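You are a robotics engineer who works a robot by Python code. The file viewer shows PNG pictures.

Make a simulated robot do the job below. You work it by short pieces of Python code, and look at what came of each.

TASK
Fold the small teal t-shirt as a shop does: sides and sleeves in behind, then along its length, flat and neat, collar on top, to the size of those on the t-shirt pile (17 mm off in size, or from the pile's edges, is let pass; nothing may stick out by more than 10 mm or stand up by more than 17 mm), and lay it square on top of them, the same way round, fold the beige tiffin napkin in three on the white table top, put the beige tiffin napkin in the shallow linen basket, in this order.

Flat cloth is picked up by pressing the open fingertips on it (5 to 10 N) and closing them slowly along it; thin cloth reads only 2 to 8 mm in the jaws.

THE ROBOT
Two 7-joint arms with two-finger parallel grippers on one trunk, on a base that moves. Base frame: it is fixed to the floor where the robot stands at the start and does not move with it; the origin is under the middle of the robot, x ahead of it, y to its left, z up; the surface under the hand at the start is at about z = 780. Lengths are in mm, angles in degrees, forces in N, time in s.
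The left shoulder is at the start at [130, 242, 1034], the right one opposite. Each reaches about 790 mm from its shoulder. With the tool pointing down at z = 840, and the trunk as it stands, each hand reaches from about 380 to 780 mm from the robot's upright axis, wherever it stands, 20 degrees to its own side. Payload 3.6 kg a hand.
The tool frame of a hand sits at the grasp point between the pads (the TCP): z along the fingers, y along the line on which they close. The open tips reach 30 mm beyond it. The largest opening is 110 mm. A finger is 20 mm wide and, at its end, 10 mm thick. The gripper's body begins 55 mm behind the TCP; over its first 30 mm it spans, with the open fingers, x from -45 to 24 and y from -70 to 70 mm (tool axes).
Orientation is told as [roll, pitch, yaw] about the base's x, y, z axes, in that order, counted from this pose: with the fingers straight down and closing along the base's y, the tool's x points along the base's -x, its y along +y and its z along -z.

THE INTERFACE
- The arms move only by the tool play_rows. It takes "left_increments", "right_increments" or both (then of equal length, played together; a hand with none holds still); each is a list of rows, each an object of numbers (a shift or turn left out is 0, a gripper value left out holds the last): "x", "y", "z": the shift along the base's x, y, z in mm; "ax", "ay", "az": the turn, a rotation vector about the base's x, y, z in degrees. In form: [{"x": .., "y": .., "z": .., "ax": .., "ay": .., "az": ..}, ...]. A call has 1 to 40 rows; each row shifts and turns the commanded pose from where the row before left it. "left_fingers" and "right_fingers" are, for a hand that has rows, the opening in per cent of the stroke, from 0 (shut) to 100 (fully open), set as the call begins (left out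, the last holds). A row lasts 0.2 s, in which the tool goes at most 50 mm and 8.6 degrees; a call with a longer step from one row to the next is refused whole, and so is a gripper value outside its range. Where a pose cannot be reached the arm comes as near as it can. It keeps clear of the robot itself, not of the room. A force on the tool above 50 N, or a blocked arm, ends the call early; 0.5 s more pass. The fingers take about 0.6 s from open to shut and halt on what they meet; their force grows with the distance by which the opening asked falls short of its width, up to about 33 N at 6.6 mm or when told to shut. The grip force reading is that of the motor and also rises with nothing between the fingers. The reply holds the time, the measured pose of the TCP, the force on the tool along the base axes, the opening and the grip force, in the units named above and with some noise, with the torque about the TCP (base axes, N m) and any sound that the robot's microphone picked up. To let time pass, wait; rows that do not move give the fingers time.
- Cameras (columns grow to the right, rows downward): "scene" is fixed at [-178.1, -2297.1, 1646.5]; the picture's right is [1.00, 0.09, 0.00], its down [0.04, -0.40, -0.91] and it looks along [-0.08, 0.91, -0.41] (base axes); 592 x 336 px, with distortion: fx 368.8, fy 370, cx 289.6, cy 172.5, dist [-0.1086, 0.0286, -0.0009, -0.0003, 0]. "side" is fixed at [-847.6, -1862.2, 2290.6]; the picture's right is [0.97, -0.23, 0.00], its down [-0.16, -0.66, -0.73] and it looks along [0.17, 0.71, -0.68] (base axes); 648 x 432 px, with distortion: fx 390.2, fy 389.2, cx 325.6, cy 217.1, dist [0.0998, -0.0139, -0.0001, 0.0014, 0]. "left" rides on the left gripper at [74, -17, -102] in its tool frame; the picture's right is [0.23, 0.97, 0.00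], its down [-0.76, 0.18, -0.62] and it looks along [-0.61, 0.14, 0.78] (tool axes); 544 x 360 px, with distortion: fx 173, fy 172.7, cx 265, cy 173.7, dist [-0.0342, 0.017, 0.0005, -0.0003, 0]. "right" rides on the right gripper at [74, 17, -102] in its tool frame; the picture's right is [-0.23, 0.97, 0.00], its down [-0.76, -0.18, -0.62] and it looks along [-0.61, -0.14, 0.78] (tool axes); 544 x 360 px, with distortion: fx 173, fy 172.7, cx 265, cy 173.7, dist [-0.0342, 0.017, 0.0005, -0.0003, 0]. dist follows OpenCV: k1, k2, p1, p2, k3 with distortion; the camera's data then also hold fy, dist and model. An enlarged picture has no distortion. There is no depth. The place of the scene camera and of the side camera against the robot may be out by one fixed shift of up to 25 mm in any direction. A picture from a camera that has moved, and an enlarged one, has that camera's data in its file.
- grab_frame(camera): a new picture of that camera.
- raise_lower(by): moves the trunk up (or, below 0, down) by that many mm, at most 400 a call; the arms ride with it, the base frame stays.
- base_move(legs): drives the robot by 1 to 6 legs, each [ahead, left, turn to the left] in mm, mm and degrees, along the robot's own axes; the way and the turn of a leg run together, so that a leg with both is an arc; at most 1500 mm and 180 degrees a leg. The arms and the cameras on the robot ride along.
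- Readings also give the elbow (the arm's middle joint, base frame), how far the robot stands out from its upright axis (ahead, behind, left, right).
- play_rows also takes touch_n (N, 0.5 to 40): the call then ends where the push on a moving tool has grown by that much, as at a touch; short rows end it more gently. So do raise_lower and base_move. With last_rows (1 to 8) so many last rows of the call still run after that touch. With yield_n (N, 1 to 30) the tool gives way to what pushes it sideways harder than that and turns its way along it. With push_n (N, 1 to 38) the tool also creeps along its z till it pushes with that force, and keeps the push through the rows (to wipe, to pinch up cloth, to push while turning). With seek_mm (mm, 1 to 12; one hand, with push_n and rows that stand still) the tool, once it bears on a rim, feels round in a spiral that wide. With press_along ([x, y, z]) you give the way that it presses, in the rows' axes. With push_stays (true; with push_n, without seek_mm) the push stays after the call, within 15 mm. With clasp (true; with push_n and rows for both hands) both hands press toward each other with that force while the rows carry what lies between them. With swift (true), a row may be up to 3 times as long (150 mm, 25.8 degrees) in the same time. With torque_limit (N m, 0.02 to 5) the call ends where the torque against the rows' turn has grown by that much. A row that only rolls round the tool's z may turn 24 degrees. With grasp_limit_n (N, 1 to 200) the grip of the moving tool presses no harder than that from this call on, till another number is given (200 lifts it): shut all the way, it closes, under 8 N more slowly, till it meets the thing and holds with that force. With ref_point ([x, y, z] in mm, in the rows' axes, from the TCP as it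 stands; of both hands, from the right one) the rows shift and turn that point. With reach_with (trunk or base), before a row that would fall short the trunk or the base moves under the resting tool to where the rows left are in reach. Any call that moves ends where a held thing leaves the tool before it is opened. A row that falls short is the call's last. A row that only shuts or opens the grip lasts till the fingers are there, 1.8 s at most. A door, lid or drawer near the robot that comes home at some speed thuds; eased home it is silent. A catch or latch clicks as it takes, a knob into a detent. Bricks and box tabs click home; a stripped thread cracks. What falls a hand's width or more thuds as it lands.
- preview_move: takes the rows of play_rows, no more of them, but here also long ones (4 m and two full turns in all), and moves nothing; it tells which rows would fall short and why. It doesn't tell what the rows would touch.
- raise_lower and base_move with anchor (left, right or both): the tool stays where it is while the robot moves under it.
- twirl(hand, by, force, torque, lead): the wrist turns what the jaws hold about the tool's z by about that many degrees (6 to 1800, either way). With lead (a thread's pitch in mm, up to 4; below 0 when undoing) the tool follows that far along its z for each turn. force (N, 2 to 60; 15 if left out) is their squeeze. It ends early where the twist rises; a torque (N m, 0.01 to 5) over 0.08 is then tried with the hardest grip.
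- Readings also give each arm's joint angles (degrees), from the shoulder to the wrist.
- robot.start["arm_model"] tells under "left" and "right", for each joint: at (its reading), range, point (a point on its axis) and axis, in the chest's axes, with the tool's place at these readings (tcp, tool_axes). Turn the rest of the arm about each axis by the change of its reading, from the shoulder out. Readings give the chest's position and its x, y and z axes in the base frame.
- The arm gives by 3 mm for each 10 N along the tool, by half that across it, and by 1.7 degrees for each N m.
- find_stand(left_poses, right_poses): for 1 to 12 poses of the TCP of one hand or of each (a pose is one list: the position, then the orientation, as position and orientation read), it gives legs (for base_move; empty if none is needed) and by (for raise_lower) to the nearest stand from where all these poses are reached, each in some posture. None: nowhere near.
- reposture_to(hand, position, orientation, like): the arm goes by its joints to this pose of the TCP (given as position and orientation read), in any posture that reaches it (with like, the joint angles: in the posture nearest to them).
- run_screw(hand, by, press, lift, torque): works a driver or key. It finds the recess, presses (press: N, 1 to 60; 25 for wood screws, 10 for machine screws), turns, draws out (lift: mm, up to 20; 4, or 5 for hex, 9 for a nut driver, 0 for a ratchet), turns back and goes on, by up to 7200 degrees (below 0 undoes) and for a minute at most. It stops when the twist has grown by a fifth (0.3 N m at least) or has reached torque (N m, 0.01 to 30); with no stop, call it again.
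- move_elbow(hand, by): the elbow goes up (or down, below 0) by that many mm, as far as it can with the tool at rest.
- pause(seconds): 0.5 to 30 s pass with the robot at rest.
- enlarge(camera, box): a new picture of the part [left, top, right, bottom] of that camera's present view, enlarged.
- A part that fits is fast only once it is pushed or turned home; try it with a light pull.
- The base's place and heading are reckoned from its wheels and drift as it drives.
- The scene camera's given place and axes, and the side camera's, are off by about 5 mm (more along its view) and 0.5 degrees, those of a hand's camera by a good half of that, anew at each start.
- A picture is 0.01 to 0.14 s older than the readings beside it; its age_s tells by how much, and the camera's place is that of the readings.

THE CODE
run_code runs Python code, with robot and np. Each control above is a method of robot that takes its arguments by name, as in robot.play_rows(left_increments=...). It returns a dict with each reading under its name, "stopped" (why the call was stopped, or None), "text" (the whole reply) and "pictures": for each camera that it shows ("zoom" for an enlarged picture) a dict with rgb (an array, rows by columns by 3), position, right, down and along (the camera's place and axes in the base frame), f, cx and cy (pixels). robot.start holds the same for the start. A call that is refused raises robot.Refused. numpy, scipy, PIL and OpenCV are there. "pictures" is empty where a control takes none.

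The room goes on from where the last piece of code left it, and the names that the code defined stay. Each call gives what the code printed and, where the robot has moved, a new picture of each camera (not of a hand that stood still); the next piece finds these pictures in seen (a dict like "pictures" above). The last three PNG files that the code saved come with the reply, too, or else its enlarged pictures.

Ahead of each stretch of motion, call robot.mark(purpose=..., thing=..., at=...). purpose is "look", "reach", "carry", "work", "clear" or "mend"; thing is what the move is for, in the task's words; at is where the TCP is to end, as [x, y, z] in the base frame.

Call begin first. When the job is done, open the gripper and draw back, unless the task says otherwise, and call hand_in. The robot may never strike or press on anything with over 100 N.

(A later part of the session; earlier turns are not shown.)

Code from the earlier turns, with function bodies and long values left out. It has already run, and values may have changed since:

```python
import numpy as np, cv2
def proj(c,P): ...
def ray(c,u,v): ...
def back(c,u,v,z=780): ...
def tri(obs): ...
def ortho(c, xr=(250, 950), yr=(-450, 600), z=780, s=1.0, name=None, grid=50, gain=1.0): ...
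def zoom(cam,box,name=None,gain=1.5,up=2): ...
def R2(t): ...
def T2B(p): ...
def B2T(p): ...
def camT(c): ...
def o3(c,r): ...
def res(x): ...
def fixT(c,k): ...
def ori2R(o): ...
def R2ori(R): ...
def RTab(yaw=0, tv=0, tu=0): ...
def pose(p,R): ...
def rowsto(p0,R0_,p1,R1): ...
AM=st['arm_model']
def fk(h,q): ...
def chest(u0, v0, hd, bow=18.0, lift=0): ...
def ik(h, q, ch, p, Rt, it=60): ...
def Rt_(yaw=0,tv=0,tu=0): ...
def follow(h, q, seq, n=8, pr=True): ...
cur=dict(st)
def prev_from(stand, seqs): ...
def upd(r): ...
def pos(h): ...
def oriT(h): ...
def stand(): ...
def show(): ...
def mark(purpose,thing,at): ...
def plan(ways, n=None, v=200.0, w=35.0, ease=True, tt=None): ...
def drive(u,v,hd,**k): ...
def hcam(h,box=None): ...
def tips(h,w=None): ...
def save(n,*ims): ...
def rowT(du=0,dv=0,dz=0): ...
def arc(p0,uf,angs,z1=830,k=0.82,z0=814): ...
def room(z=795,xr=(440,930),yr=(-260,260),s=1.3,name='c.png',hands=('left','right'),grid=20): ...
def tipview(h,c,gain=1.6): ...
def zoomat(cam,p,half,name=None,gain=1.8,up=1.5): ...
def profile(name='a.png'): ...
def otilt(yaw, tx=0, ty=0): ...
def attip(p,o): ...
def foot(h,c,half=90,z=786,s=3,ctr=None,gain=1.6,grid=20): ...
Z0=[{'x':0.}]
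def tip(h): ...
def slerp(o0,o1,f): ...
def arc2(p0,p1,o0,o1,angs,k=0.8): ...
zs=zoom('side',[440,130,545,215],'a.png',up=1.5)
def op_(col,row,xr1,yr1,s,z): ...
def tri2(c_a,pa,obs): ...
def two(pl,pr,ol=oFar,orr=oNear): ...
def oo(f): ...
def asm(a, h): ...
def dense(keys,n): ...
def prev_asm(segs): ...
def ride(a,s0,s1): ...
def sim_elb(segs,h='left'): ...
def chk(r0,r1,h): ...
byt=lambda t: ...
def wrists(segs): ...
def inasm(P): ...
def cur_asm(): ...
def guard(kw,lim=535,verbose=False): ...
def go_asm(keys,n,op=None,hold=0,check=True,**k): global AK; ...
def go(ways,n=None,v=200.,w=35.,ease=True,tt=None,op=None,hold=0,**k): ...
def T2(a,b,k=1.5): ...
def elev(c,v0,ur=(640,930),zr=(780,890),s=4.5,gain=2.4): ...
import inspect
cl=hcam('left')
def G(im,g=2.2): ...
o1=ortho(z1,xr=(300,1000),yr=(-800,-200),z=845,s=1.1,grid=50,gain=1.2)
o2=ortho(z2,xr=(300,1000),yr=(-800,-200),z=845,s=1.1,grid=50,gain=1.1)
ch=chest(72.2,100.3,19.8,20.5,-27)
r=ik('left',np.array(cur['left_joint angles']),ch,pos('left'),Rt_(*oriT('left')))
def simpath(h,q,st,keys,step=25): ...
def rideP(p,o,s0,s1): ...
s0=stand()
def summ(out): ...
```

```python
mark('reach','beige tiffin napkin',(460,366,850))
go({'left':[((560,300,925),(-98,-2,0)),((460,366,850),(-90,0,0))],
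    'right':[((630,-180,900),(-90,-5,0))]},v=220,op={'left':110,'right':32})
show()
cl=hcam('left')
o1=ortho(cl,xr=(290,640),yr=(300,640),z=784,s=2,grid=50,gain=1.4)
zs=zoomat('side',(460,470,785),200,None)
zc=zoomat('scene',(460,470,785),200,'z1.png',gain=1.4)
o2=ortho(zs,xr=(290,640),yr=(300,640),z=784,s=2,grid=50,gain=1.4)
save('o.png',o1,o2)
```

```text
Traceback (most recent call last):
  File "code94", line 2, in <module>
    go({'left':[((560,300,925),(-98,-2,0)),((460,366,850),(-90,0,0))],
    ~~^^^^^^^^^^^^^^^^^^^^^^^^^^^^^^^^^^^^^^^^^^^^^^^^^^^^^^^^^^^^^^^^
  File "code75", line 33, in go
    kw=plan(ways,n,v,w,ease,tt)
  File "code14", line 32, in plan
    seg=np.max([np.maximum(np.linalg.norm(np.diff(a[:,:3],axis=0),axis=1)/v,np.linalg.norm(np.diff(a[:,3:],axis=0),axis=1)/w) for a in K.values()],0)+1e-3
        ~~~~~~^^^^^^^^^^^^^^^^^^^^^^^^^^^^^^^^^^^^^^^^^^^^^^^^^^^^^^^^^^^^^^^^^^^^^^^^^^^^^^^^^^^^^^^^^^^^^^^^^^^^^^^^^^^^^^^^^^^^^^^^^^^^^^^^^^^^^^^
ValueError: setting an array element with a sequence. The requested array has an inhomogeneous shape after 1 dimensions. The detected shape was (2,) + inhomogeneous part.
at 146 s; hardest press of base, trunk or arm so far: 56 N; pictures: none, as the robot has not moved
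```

```python
mark('reach','beige tiffin napkin',(460,366,850))
go({'left':[((560,290,920),(-98,-2,0)),((460,366,850),(-90,0,0))],
    'right':[((630,-105,925),(-97,-7,6)),((630,-180,900),(-90,-5,0))]},v=220,op={'left':110,'right':32})
show()
cl=hcam('left')
o1=ortho(cl,xr=(290,640),yr=(300,640),z=784,s=2,grid=50,gain=1.4)
zs=zoomat('side',(460,470,785),200,None)
zc=zoomat('scene',(460,470,785),200,'z1.png',gain=1.4)
o2=ortho(zs,xr=(290,640),yr=(300,640),z=784,s=2,grid=50,gain=1.4)
save('o.png',o1,o2)
```

```text
t 149.6 stopped None stand [-26.7 -20.2   0.3] chest [  99.1  -16.7 1007.7] bow 20.5
  left [460.2 364.8 849.2] [-90.1   0.3  -0.1] F [ 0.3 -0.1 -0.5] open 110.1 grip 0.0 elb [220. 520. 995.] q [ 103.   75.  -74.  114.  134. -122.   -9.]
  right [ 629.4 -181.2  898.8] [-90.  -5.  -0.] F [-0.   0.4 -0.2] open 32.4 grip 0.0 elb [ 394. -372. 1098.] q [ 132.   26. -109.   77. -104.  100.  -74.]
at 150 s; hardest press of base, trunk or arm so far: 56 N; pictures: scene, right, left, side, z1.png, o.png
```

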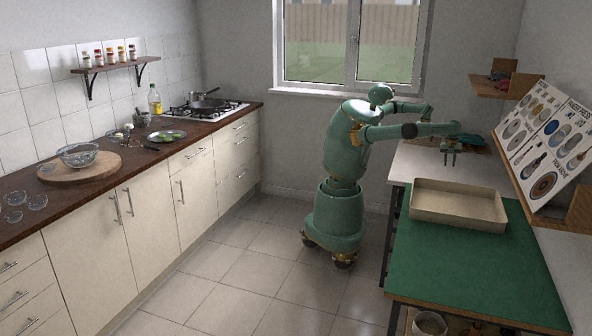

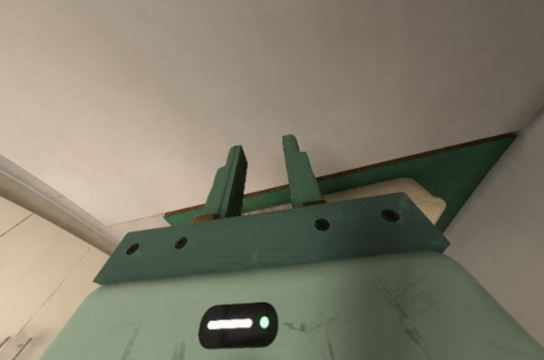

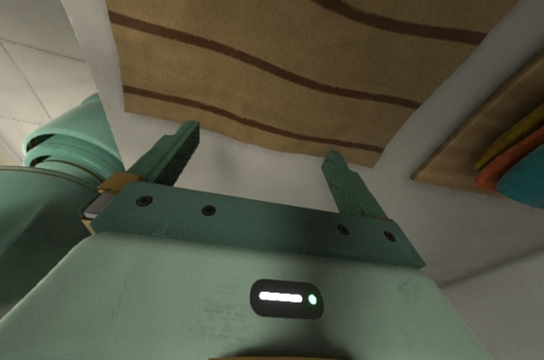

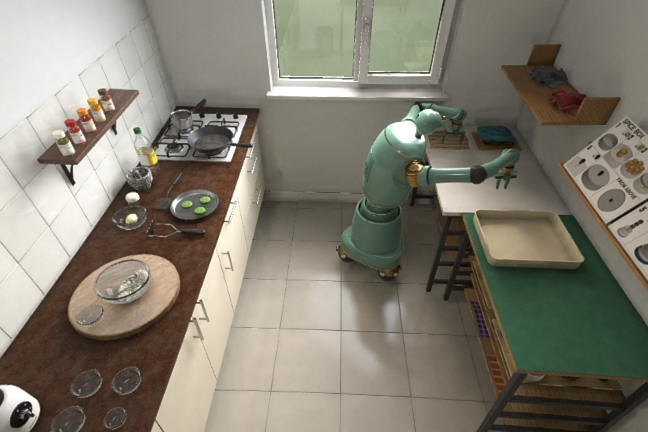

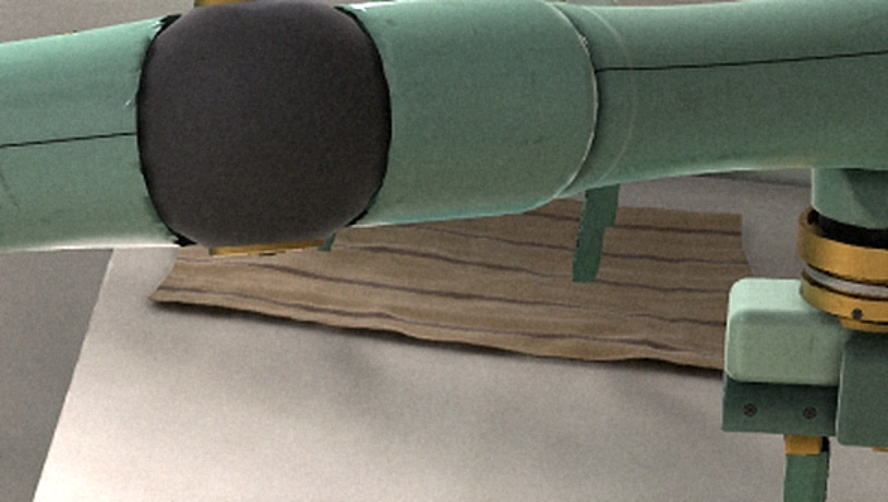

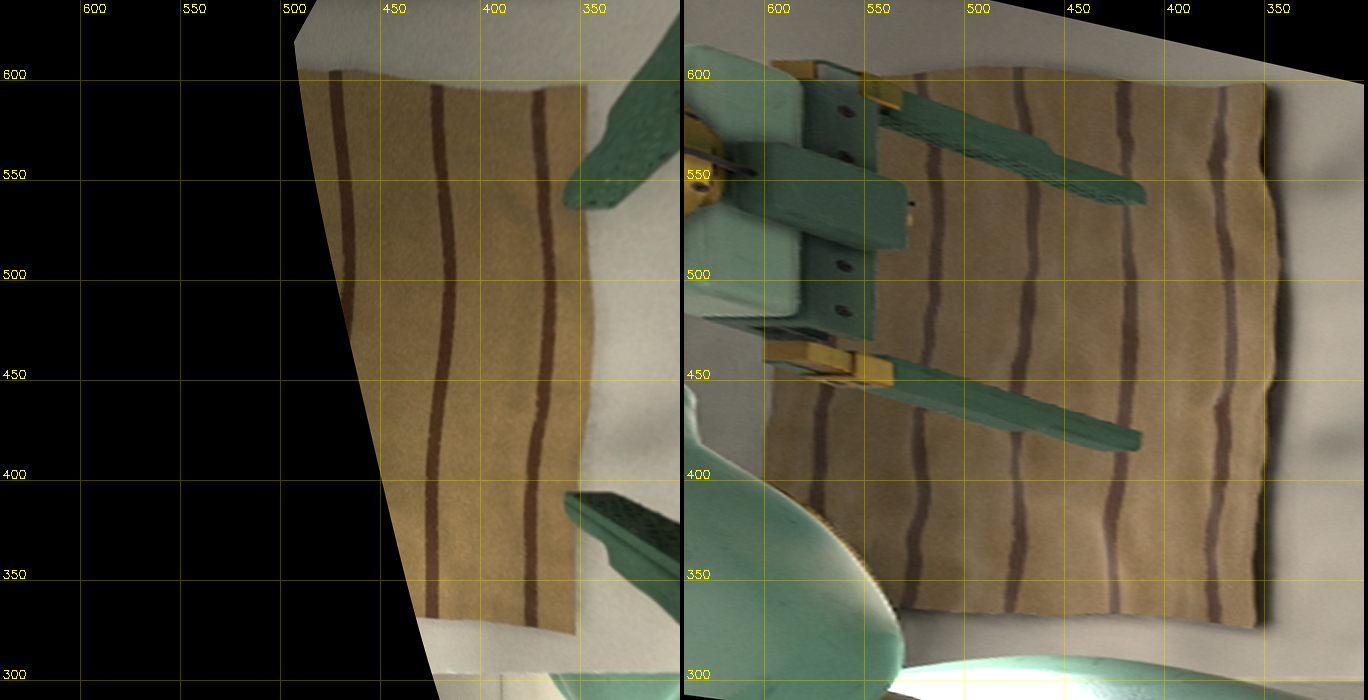

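```python
mark('reach','beige tiffin napkin',(463,364,814))
go({'left':[((463,364,819),(-90,0,0))]},n=3)
r=upd(robot.play_rows(left_increments=Z0*5,push_n=4))
show()
mark('carry','beige tiffin napkin',(518,-10,814))
n=16
s=(1-np.cos(np.linspace(0,np.pi,n+1)))/2
rows=[rowT(55*d,-374*d,0) for d in np.diff(s)]
guard({'left_increments':rows})
print(robot.preview_move(left_increments=rows)['text'])
r=upd(robot.play_rows(left_increments=rows+Z0,push_n=4))
print(r['stopped']); show()
cl=hcam('left')
zs=zoomat('side',(518,100,785),220,None)
zc=zoomat('scene',(518,100,785),220,'z1.png',gain=1.4)
o1=ortho(cl,xr=(340,700),yr=(-70,290),z=784,s=2,grid=50,gain=1.4)
o2=ortho(zs,xr=(340,700),yr=(-70,290),z=784,s=2,grid=50,gain=1.4)
save('o.png',o1,o2)
```

```text
t 151.8 stopped None stand [-26.7 -20.2   0.3] chest [  98.8  -16.7 1007.8] bow 20.5
  left [462.5 364.5 812.9] [-90.1  -0.2  -0. ] F [0.7 0.3 3.9] open 110.1 grip 0.0 elb [219. 521. 985.] q [  97.   76.  -74.  115.  126. -115.  -14.]
  right [ 629.3 -181.2  899.1] [-90.  -5.  -0.] F [ 0.   0.3 -0.3] open 32.4 grip 0.1 elb [ 394. -372. 1098.] q [ 132.   26. -109.   77. -104.  100.  -74.]
every row is in reach
None
t 155.4 stopped None stand [-26.7 -20.2   0.3] chest [  98.8  -16.7 1007.7] bow 20.5
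  left [517.7  -9.4 813. ] [-90.1  -0.    0.3] F [0.1 1.  4.1] open 110.1 grip 0.1 elb [427. 264. 988.] q [ 108.   12.  -86.   90.  125. -115.   25.]
  right [ 629.2 -181.1  899. ] [-90.  -5.  -0.] F [-0.1  0.3 -0.3] open 32.4 grip 0.0 elb [ 394. -372. 1098.] q [ 132.   26. -109.   77. -104.  100.  -74.]
at 155 s; hardest press of base, trunk or arm so far: 56 N; pictures: scene, left, side, z1.png, o.png
```

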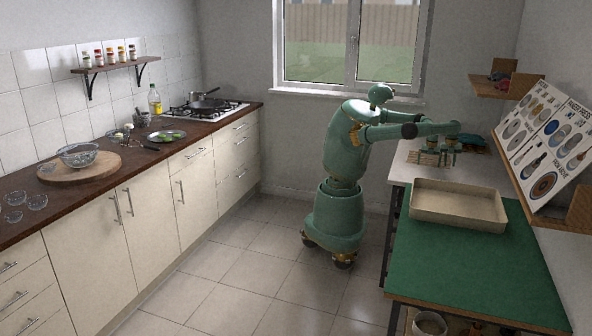

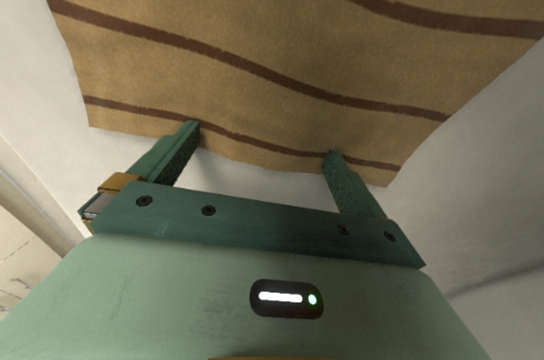

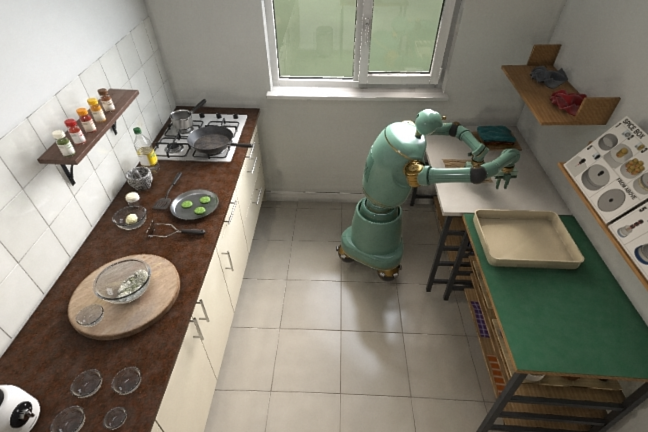

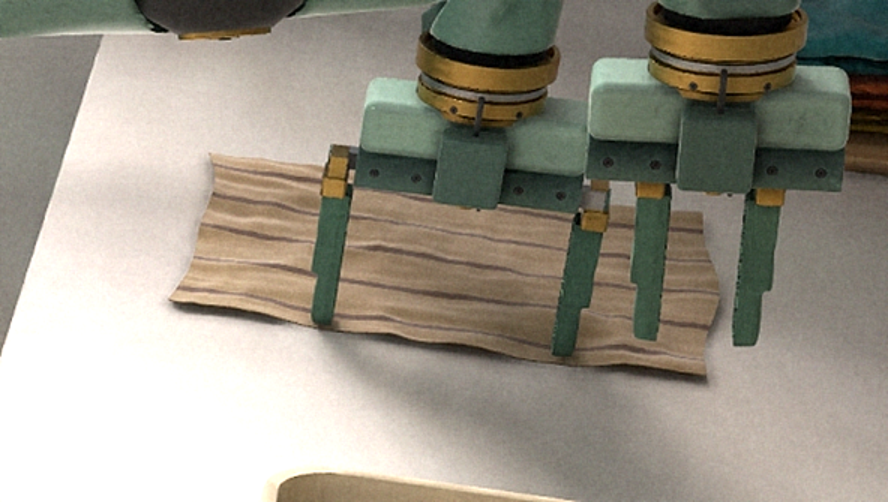

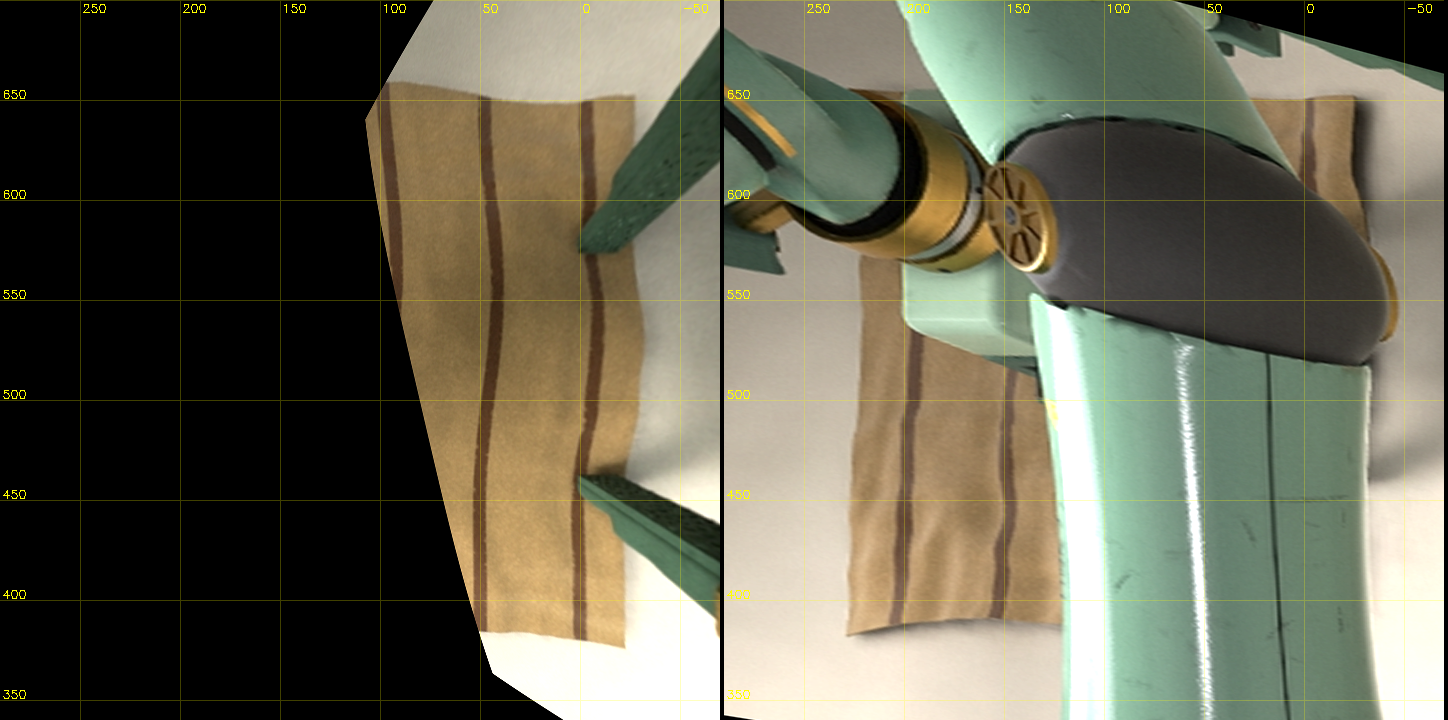

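```python
mark('reach','beige tiffin napkin',(640,190,842))
go({'left':[((522,-2,850),(-90,0,0)),((590,120,868),(-90,0,0)),((640,190,842),(-90,0,0))],
    'right':[((630,-175,897),(-90,-4,1)),((633,-75,875),(-90,-1,7)),((635,3,842),(-90,0,10))]},v=200,op={'left':110,'right':32}) if False else None
# lift off first with the fingers still, then close on the way
kw=plan({'left':[((521,-3,848),(-90,0,0)),((590,120,868),(-90,0,0)),((640,190,842),(-90,0,0))],
    'right':[((630,-176,897),(-90,-4,1)),((633,-75,875),(-90,-1,7)),((635,3,842),(-90,0,10))]},None,200,35,True,None)
guard(kw); print(robot.preview_move(**kw)['text'])
print(len(kw['left_increments']), np.cumsum([r_.get('z',0) for r_ in kw['left_increments']]).round())
KW=kw
```

```text
every row is in reach
9 [16. 38. 46. 51. 54. 55. 48. 35. 29.]
at 155 s; hardest press of base, trunk or arm so far: 56 N; pictures: scene, side
```

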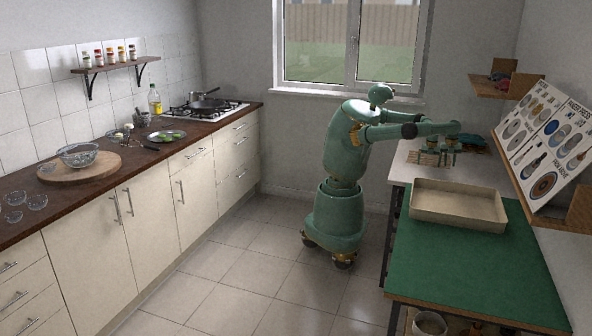

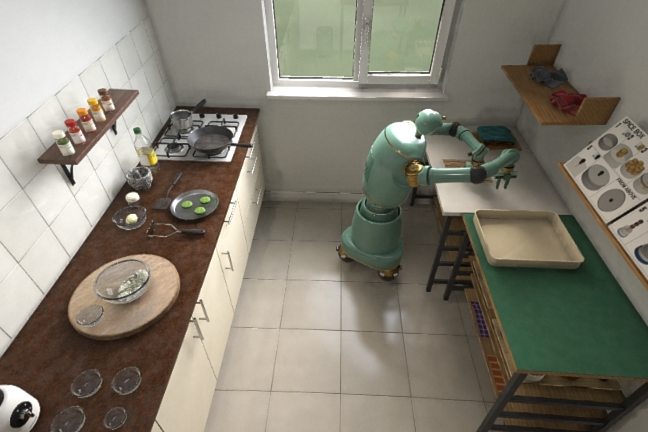

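```python
mark('reach','beige tiffin napkin',(640,190,842))
upd(robot.play_rows(left_increments=KW['left_increments'][:2],right_increments=KW['right_increments'][:2]))
r=upd(robot.play_rows(left_increments=KW['left_increments'][2:],right_increments=KW['right_increments'][2:],left_fingers=32/1.1,right_fingers=32/1.1))
print(r['stopped']); show()
cl=hcam('left'); cr=hcam('right')
save('f.png',foot('left',cl,half=70,z=784,s=4),foot('right',cr,half=70,z=784,s=4))
zs=zoomat('side',(518,100,785),220,None)
o1=ortho(cl,xr=(340,700),yr=(-70,290),z=784,s=2,grid=50,gain=1.4)
o2=ortho(zs,xr=(340,700),yr=(-70,290),z=784,s=2,grid=50,gain=1.2)
save('o.png',o1,o2)
print(tips('left'),tips('right'))
```

```text
None
t 158.2 stopped None stand [-26.7 -20.2   0.3] chest [  99.4  -16.8 1007.9] bow 20.5
  left [640.9 189.8 840.4] [-89.9  -0.1  -0.2] F [ 0.5 -0.1 -0.3] open 63.6 grip 0.0 elb [403. 352. 990.] q [ 107.   29.  -78.   70.  126. -122.   -8.]
  right [635.2   3.2 841.9] [-89.8   0.    9.8] F [-0.5 -0.1  0.1] open 32.4 grip 0.2 elb [ 428. -232. 1042.] q [ 119.    1. -102.   52.  -98.   94.  -69.]
[array([[609.2, 179.7, 810.4],
       [609.1, 199.7, 810.3],
       [599.1, 199.6, 810.3],
       [599.2, 179.6, 810.4]]), array([[672.8, 179.8, 810.5],
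       [672.7, 199.8, 810.4],
       [682.7, 199.8, 810.4],
       [682.8, 179.8, 810.5]])] [array([[619. ,  -1.6, 810.6],
       [619. ,  18.1, 814. ],
       [609. ,  18.1, 814. ],
       [609. ,  -1.6, 810.6]]), array([[651.4,  -1.5, 810.6],
       [651.4,  18.2, 814. ],
       [661.4,  18.3, 814. ],
       [661.4,  -1.4, 810.6]])]
at 159 s; hardest press of base, trunk or arm so far: 56 N; pictures: scene, right, left, side, f.png, o.png
```

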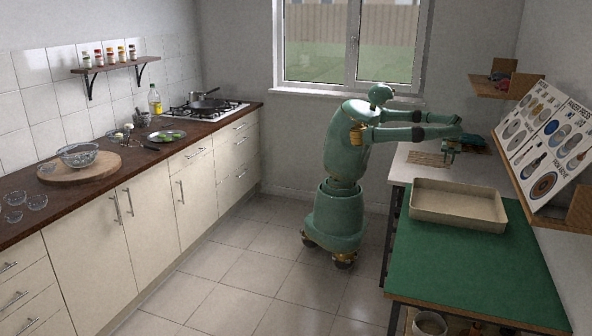

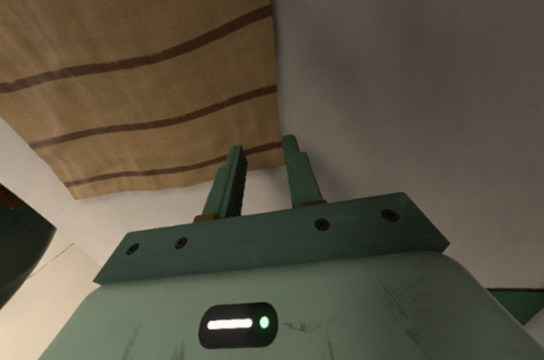

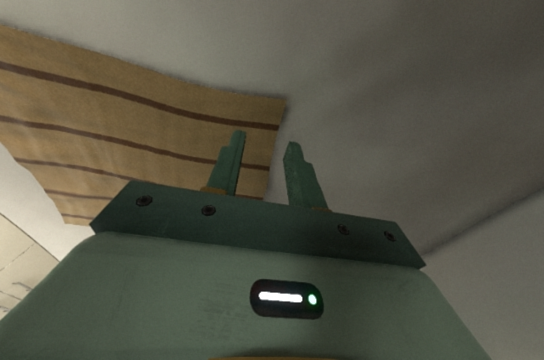

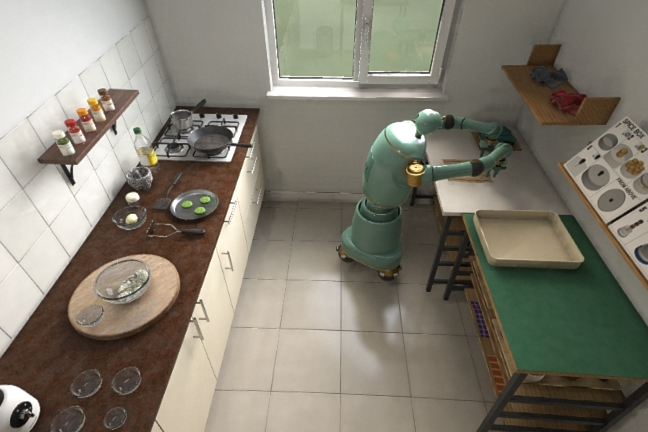

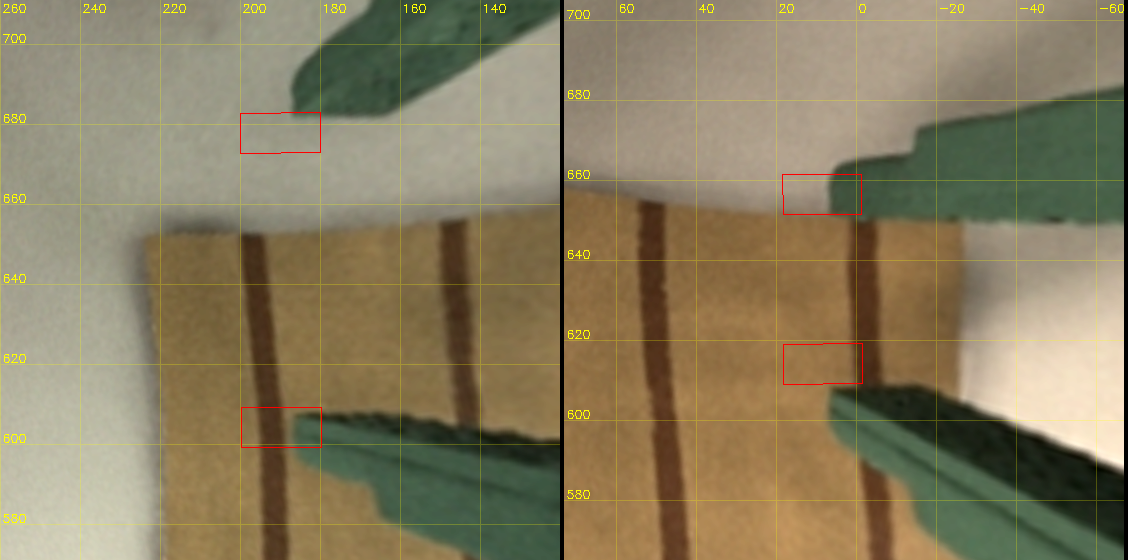

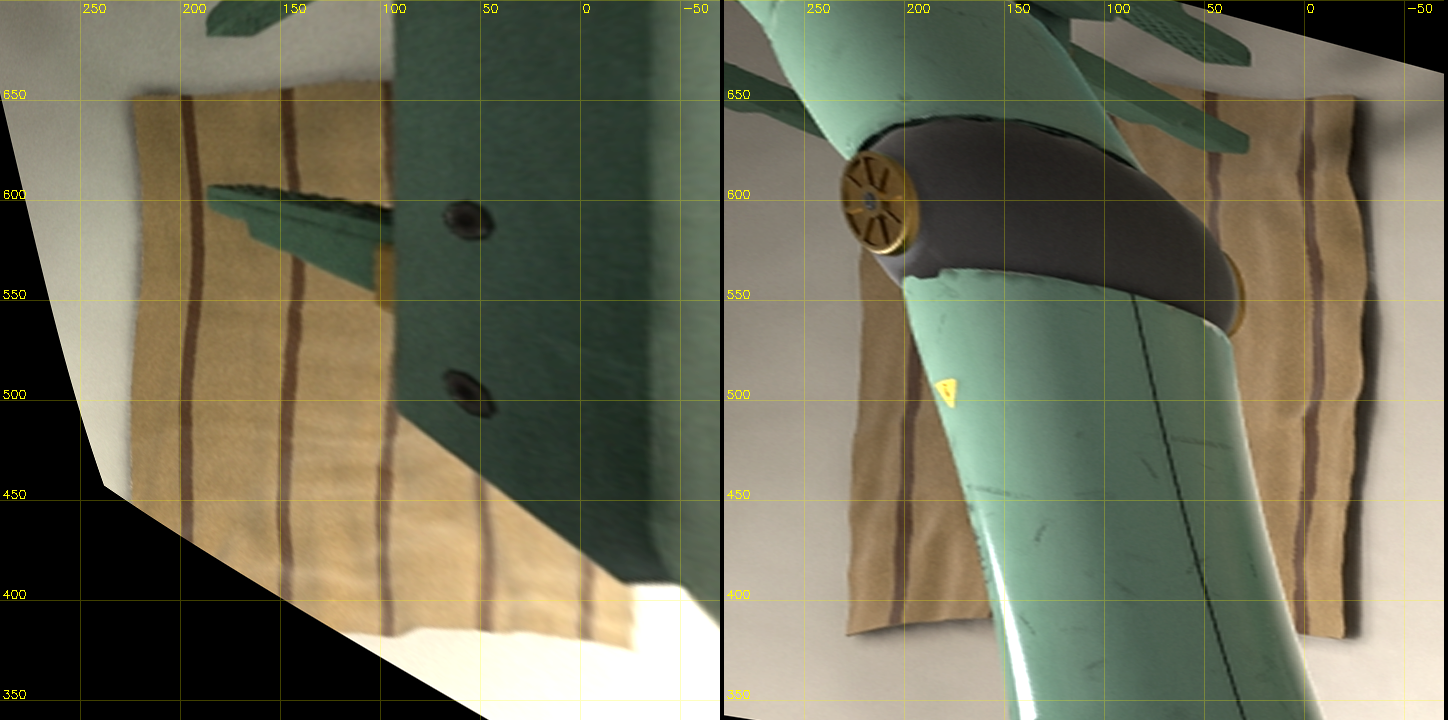

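```python
mark('reach','beige tiffin napkin',(637.5,189,813))
go({'left':[((637.5,189,818),(-90,0,0))],'right':[((636.5,3,819.5),(-90,0,10))]},n=3,op={'left':32,'right':32})
print(cur['left_opening'] if 'left_opening' in cur else [k for k in cur if 'open' in k])
r=upd(robot.play_rows(left_increments=Z0*5,right_increments=Z0*5,push_n=7))
print(r['stopped']); show()
cl=hcam('left'); cr=hcam('right')
save('f.png',foot('left',cl,half=70,z=784,s=4),foot('right',cr,half=70,z=784,s=4))
```

```text
32.1
None
t 161.9 stopped None stand [-26.7 -20.2   0.3] chest [  98.   -16.8 1008. ] bow 20.5
  left [636.8 188.7 812.9] [-89.9  -0.1  -0.2] F [2.2 0.5 9.5] open 31.8 grip 0.0 elb [400. 354. 973.] q [ 104.   29.  -77.   71.  122. -119.   -9.]
  right [636.2   4.2 815.6] [-90.3  -0.2  10.2] F [-0.5  0.5  7.6] open 31.8 grip 0.1 elb [ 429. -230. 1025.] q [ 116.    0. -102.   51.  -99.   91.  -68.]
at 162 s; hardest press of base, trunk or arm so far: 56 N; pictures: scene, right, left, side, f.png
```

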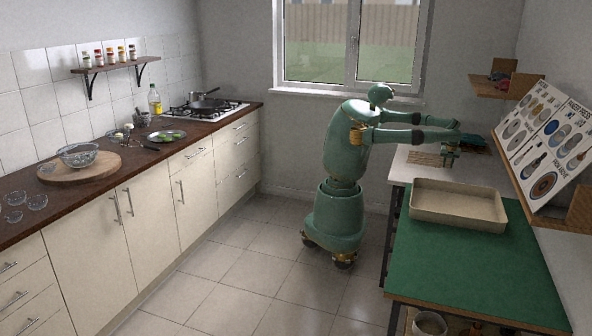

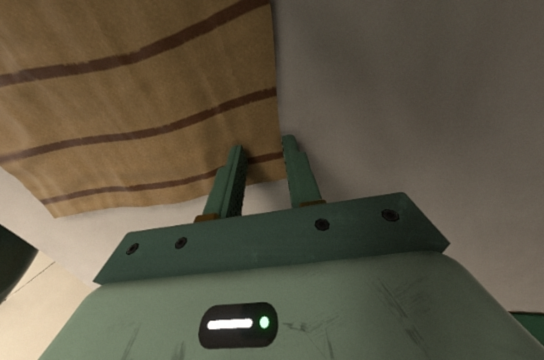

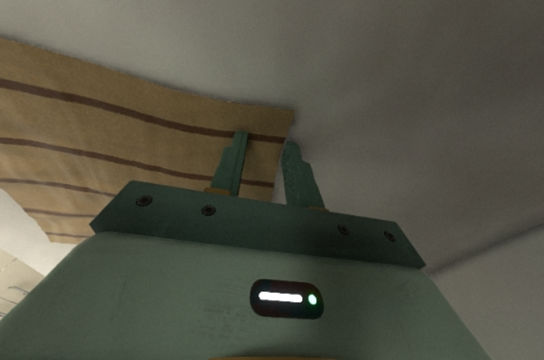

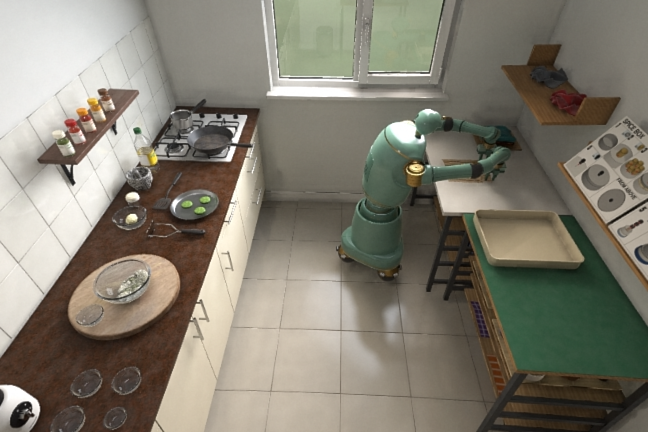

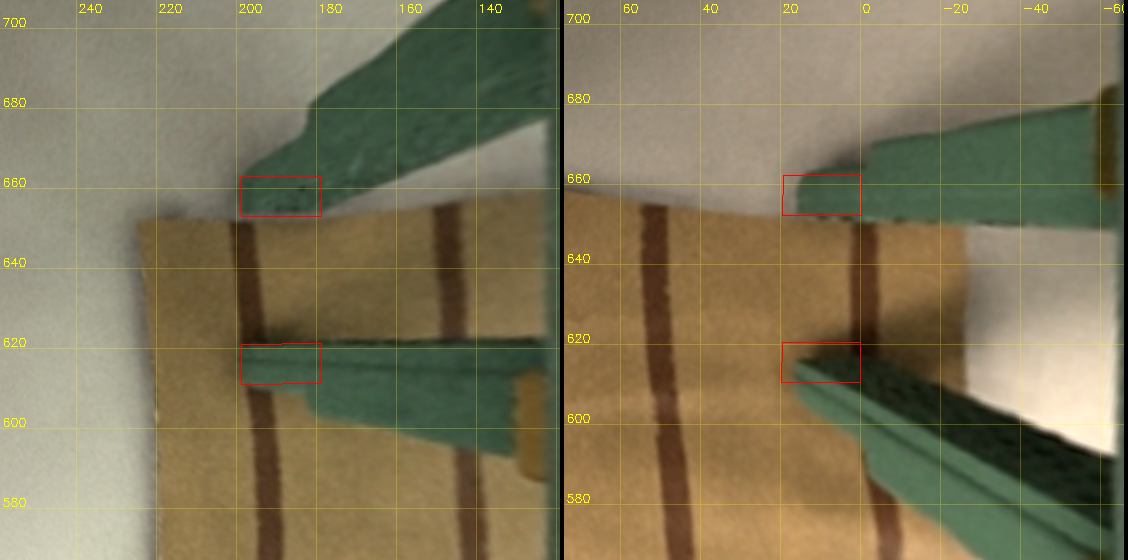

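```python
mark('reach','beige tiffin napkin',(624,189,813))
rows=[rowT(-4.3,0,0)]*3+Z0*3
r=upd(robot.play_rows(left_increments=rows,right_increments=rows,left_fingers=0,right_fingers=0,push_n=7,grasp_limit_n=20))
print(r['stopped']); show()
cl=hcam('left'); cr=hcam('right')
save('f.png',foot('left',cl,half=70,z=784,s=4),foot('right',cr,half=70,z=784,s=4))
zc=zoomat('scene',(610,90,790),110,'z1.png',gain=1.4)
```

```text
None
t 164.2 stopped None stand [-26.7 -20.2   0.3] chest [  98.3  -17.  1007.9] bow 20.5
  left [624.2 188.1 812.6] [-90.1  -0.3  -0.4] F [ 0.4 -1.5  6.3] open 2.1 grip 20.1 elb [395. 365. 972.] q [ 103.   31.  -78.   76.  122. -119.   -7.]
  right [624.    4.8 815.7] [-90.1  -0.4  10.4] F [0.8 1.5 7. ] open 1.8 grip 20.2 elb [ 430. -244. 1028.] q [ 116.    3. -102.   58.  -99.   90.  -64.]
at 164 s; hardest press of base, trunk or arm so far: 56 N; pictures: scene, right, left, side, f.png, z1.png
```

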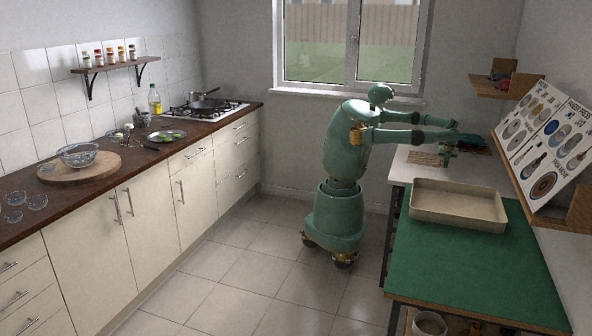

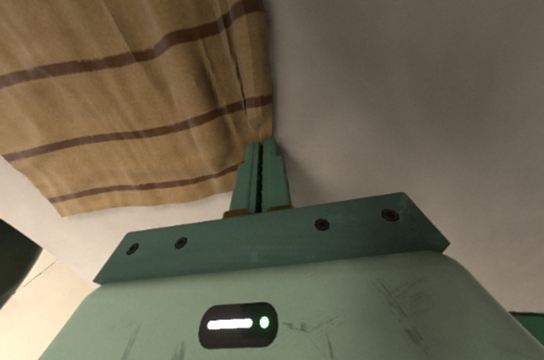

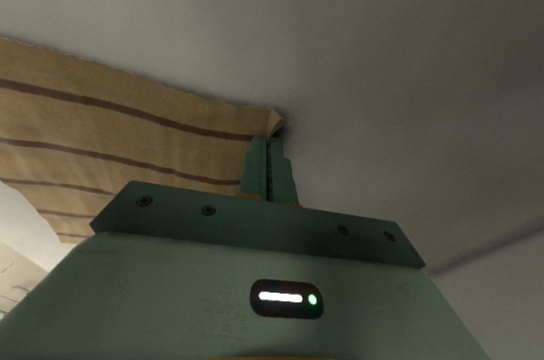

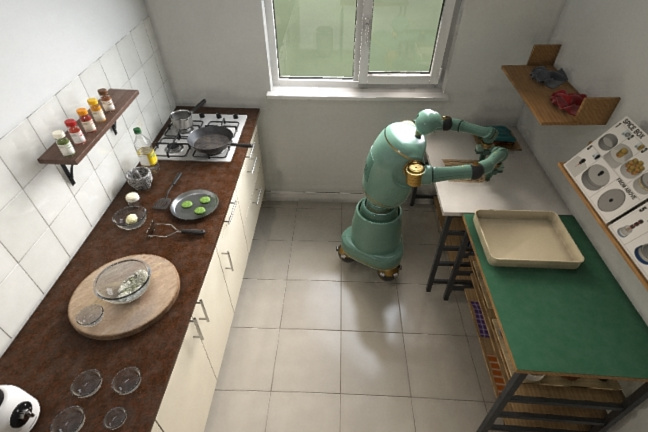

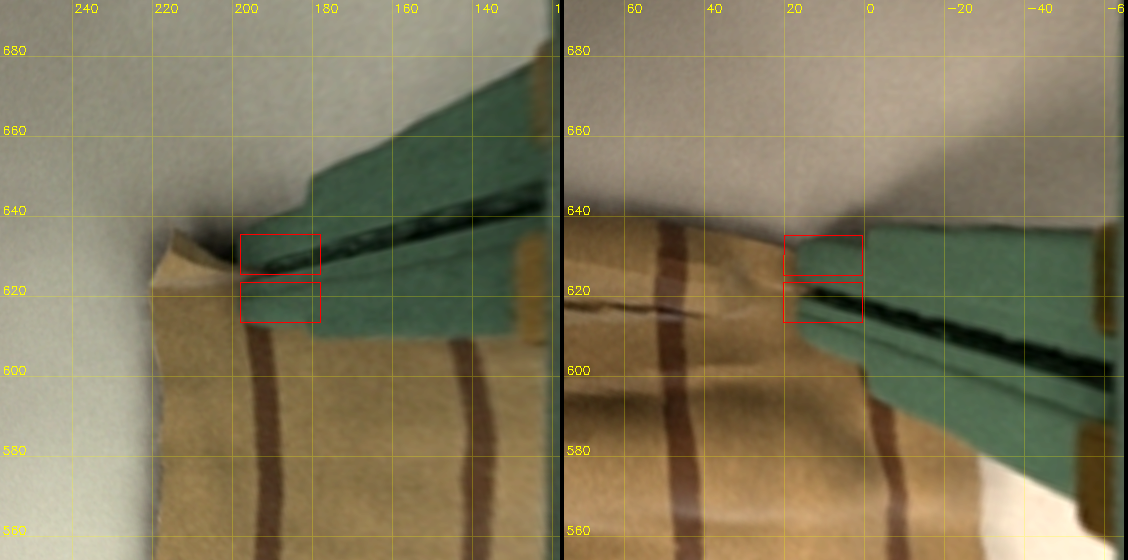

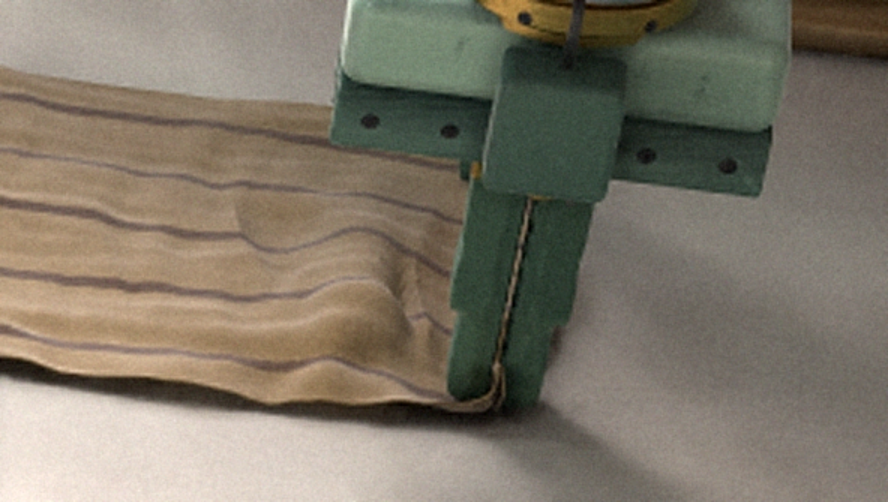

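```python
angs=[25,55,90,125,155,180]
tl,tr=tip('left'),tip('right')
WL=arc2(tl,np.array([514,tl[1]+2,801]),oriT('left'),np.array([-90,-22,0]),angs,0.75)
WR=arc2(tr,np.array([513,tr[1]+1,803]),oriT('right'),np.array([-90,-22,8]),angs,0.75)
for a,b in zip(WL,WR): print(np.round(a[0]),np.round(a[1]),np.round(b[0]),np.round(b[1]))
mark('work','beige tiffin napkin',WL[-1][0])
go({'left':WL,'right':WR},n=14)
show()
cl=hcam('left'); cr=hcam('right')
zc=zoomat('scene',(520,90,800),150,'z1.png',gain=1.4)
o1=ortho(cl,xr=(350,650),yr=(-60,260),z=786,s=2.2,grid=50,gain=1.4)
o2=ortho(cr,xr=(350,650),yr=(-60,260),z=786,s=2.2,grid=50,gain=1.4)
save('o.png',o1,o2)
```

```text
[617. 188. 833.] [-90.  -3.  -0.] [617.   5. 836.] [-90.  -3.  10.]
[597. 189. 852.] [-90.  -7.  -0.] [597.   5. 855.] [-90.  -7.  10.]
[563. 189. 863.] [-90. -11.  -0.] [563.   6. 865.] [-90. -11.   9.]
[530. 190. 858.] [-90. -15.  -0.] [529.   7. 861.] [-90. -15.   9.]
[509. 190. 844.] [-90. -19.  -0.] [508.   7. 846.] [-90. -19.   8.]
[503. 190. 829.] [-90. -22.  -0.] [502.   7. 831.] [-90. -22.   8.]
t 167.3 stopped None stand [-26.7 -20.2   0.3] chest [  99.1  -16.7 1007.8] bow 20.5
  left [502.8 189.7 825.2] [-89.8 -21.6   0.6] F [ 0.3 -1.5 -0.4] open 2.1 grip 19.9 elb [326. 455. 972.] q [ 101.   52.  -79.  128.  102. -110.   19.]
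  right [501.5   7.4 826.8] [-90.1 -21.5   7.8] F [ 0.1  1.3 -0.4] open 1.8 grip 20.0 elb [ 420. -297. 1075.] q [ 126.   12. -105.  109. -127.   82.  -11.]
at 168 s; hardest press of base, trunk or arm so far: 56 N; pictures: scene, right, left, side, z1.png, o.png
```

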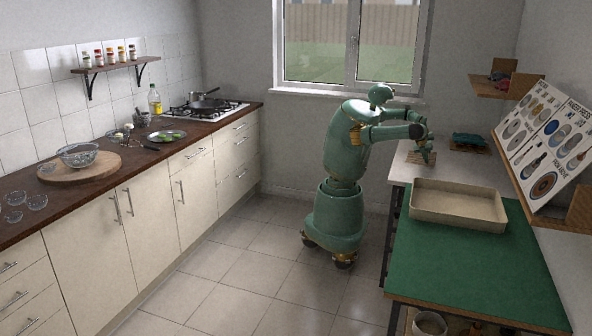

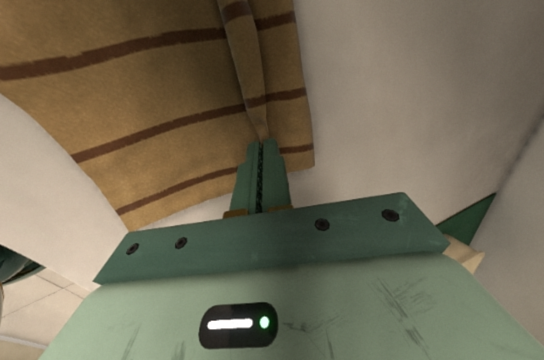

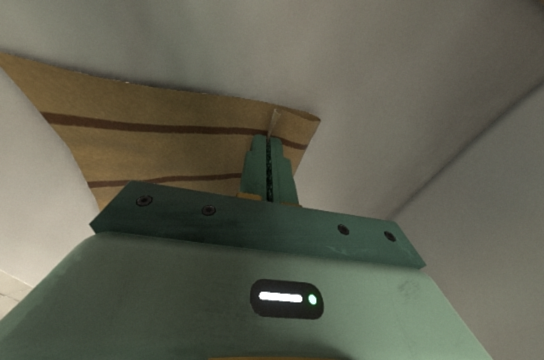

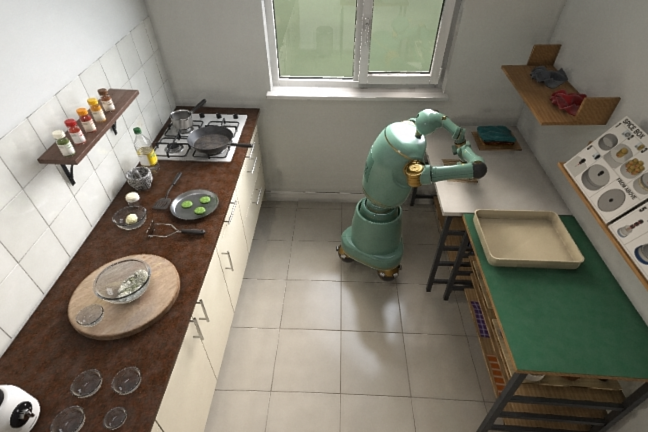

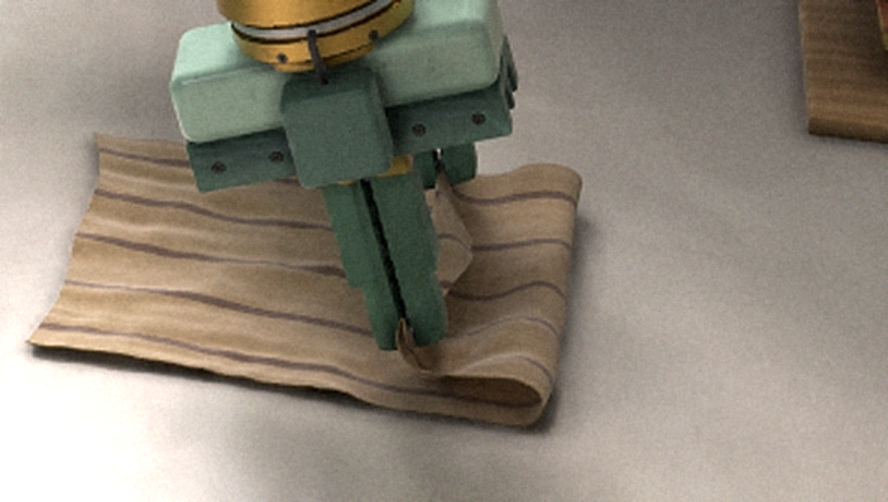

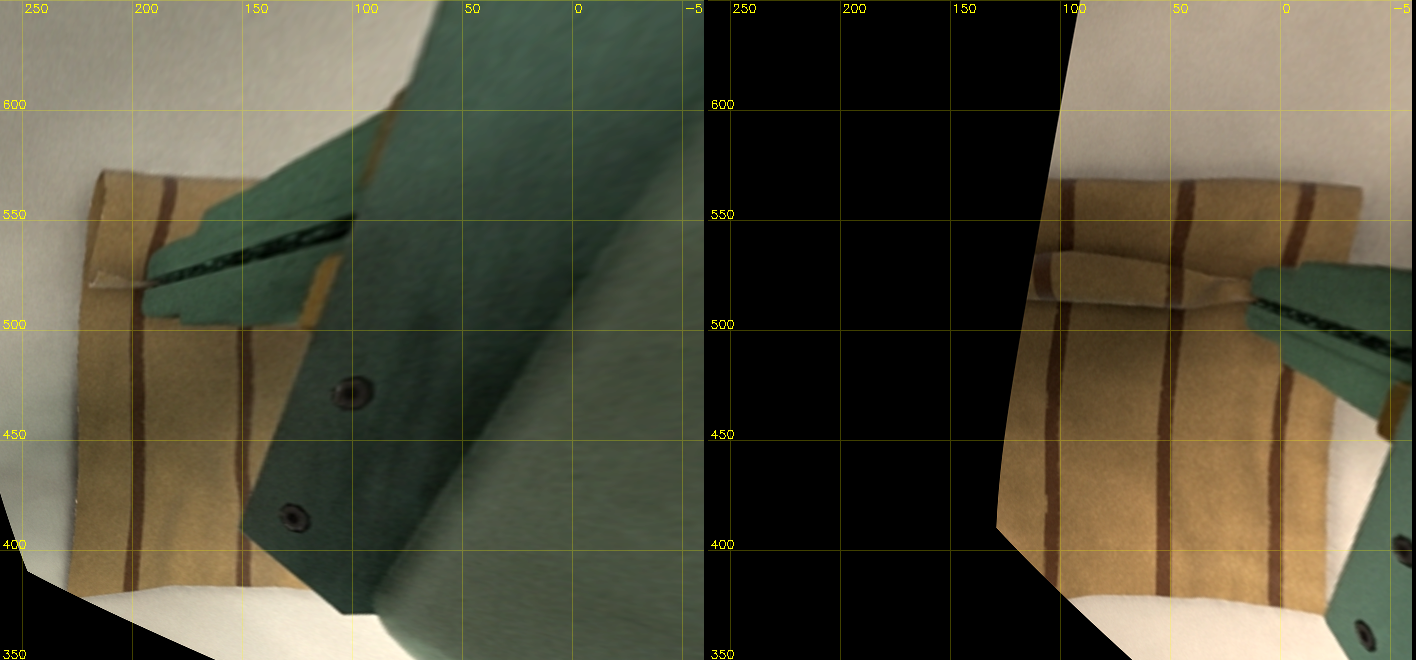

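```python
mark('work','beige tiffin napkin',pos('left')+[-12,0,0])
rows=[rowT(-6,0,0)]*2
upd(robot.play_rows(left_increments=rows,right_increments=rows))
mark('clear','beige tiffin napkin',pos('left')+[-40,0,6])
rows=[rowT(-8,0,2),rowT(-11,0,2),rowT(-11,0,1),rowT(-10,0,1)]
r=upd(robot.play_rows(left_increments=rows,right_increments=rows,left_fingers=32/1.1,right_fingers=32/1.1))
print(r['stopped']); show()
cl=hcam('left'); cr=hcam('right')
zc=zoomat('scene',(490,90,800),150,'z1.png',gain=1.4)
o1=ortho(cl,xr=(350,650),yr=(-60,260),z=786,s=2.2,grid=50,gain=1.4)
o2=ortho(cr,xr=(350,650),yr=(-60,260),z=786,s=2.2,grid=50,gain=1.4)
save('o.png',o1,o2)
```

```text
None
t 171.3 stopped None stand [-26.7 -20.2   0.3] chest [  99.   -16.6 1007.8] bow 20.5
  left [451.2 190.7 830.9] [-89.8 -21.9   0.5] F [ 0.4 -0.2 -0.3] open 32.1 grip 0.1 elb [311. 469. 981.] q [ 103.   56.  -80.  139.  105. -113.   28.]
  right [449.4   7.2 832.8] [-90.1 -21.6   7.8] F [-0.4 -0.1 -0.5] open 31.8 grip 0.0 elb [ 418. -293. 1086.] q [ 128.   12. -104.  119. -129.   86.   -3.]
at 171 s; hardest press of base, trunk or arm so far: 56 N; pictures: scene, right, left, side, z1.png, o.png
```

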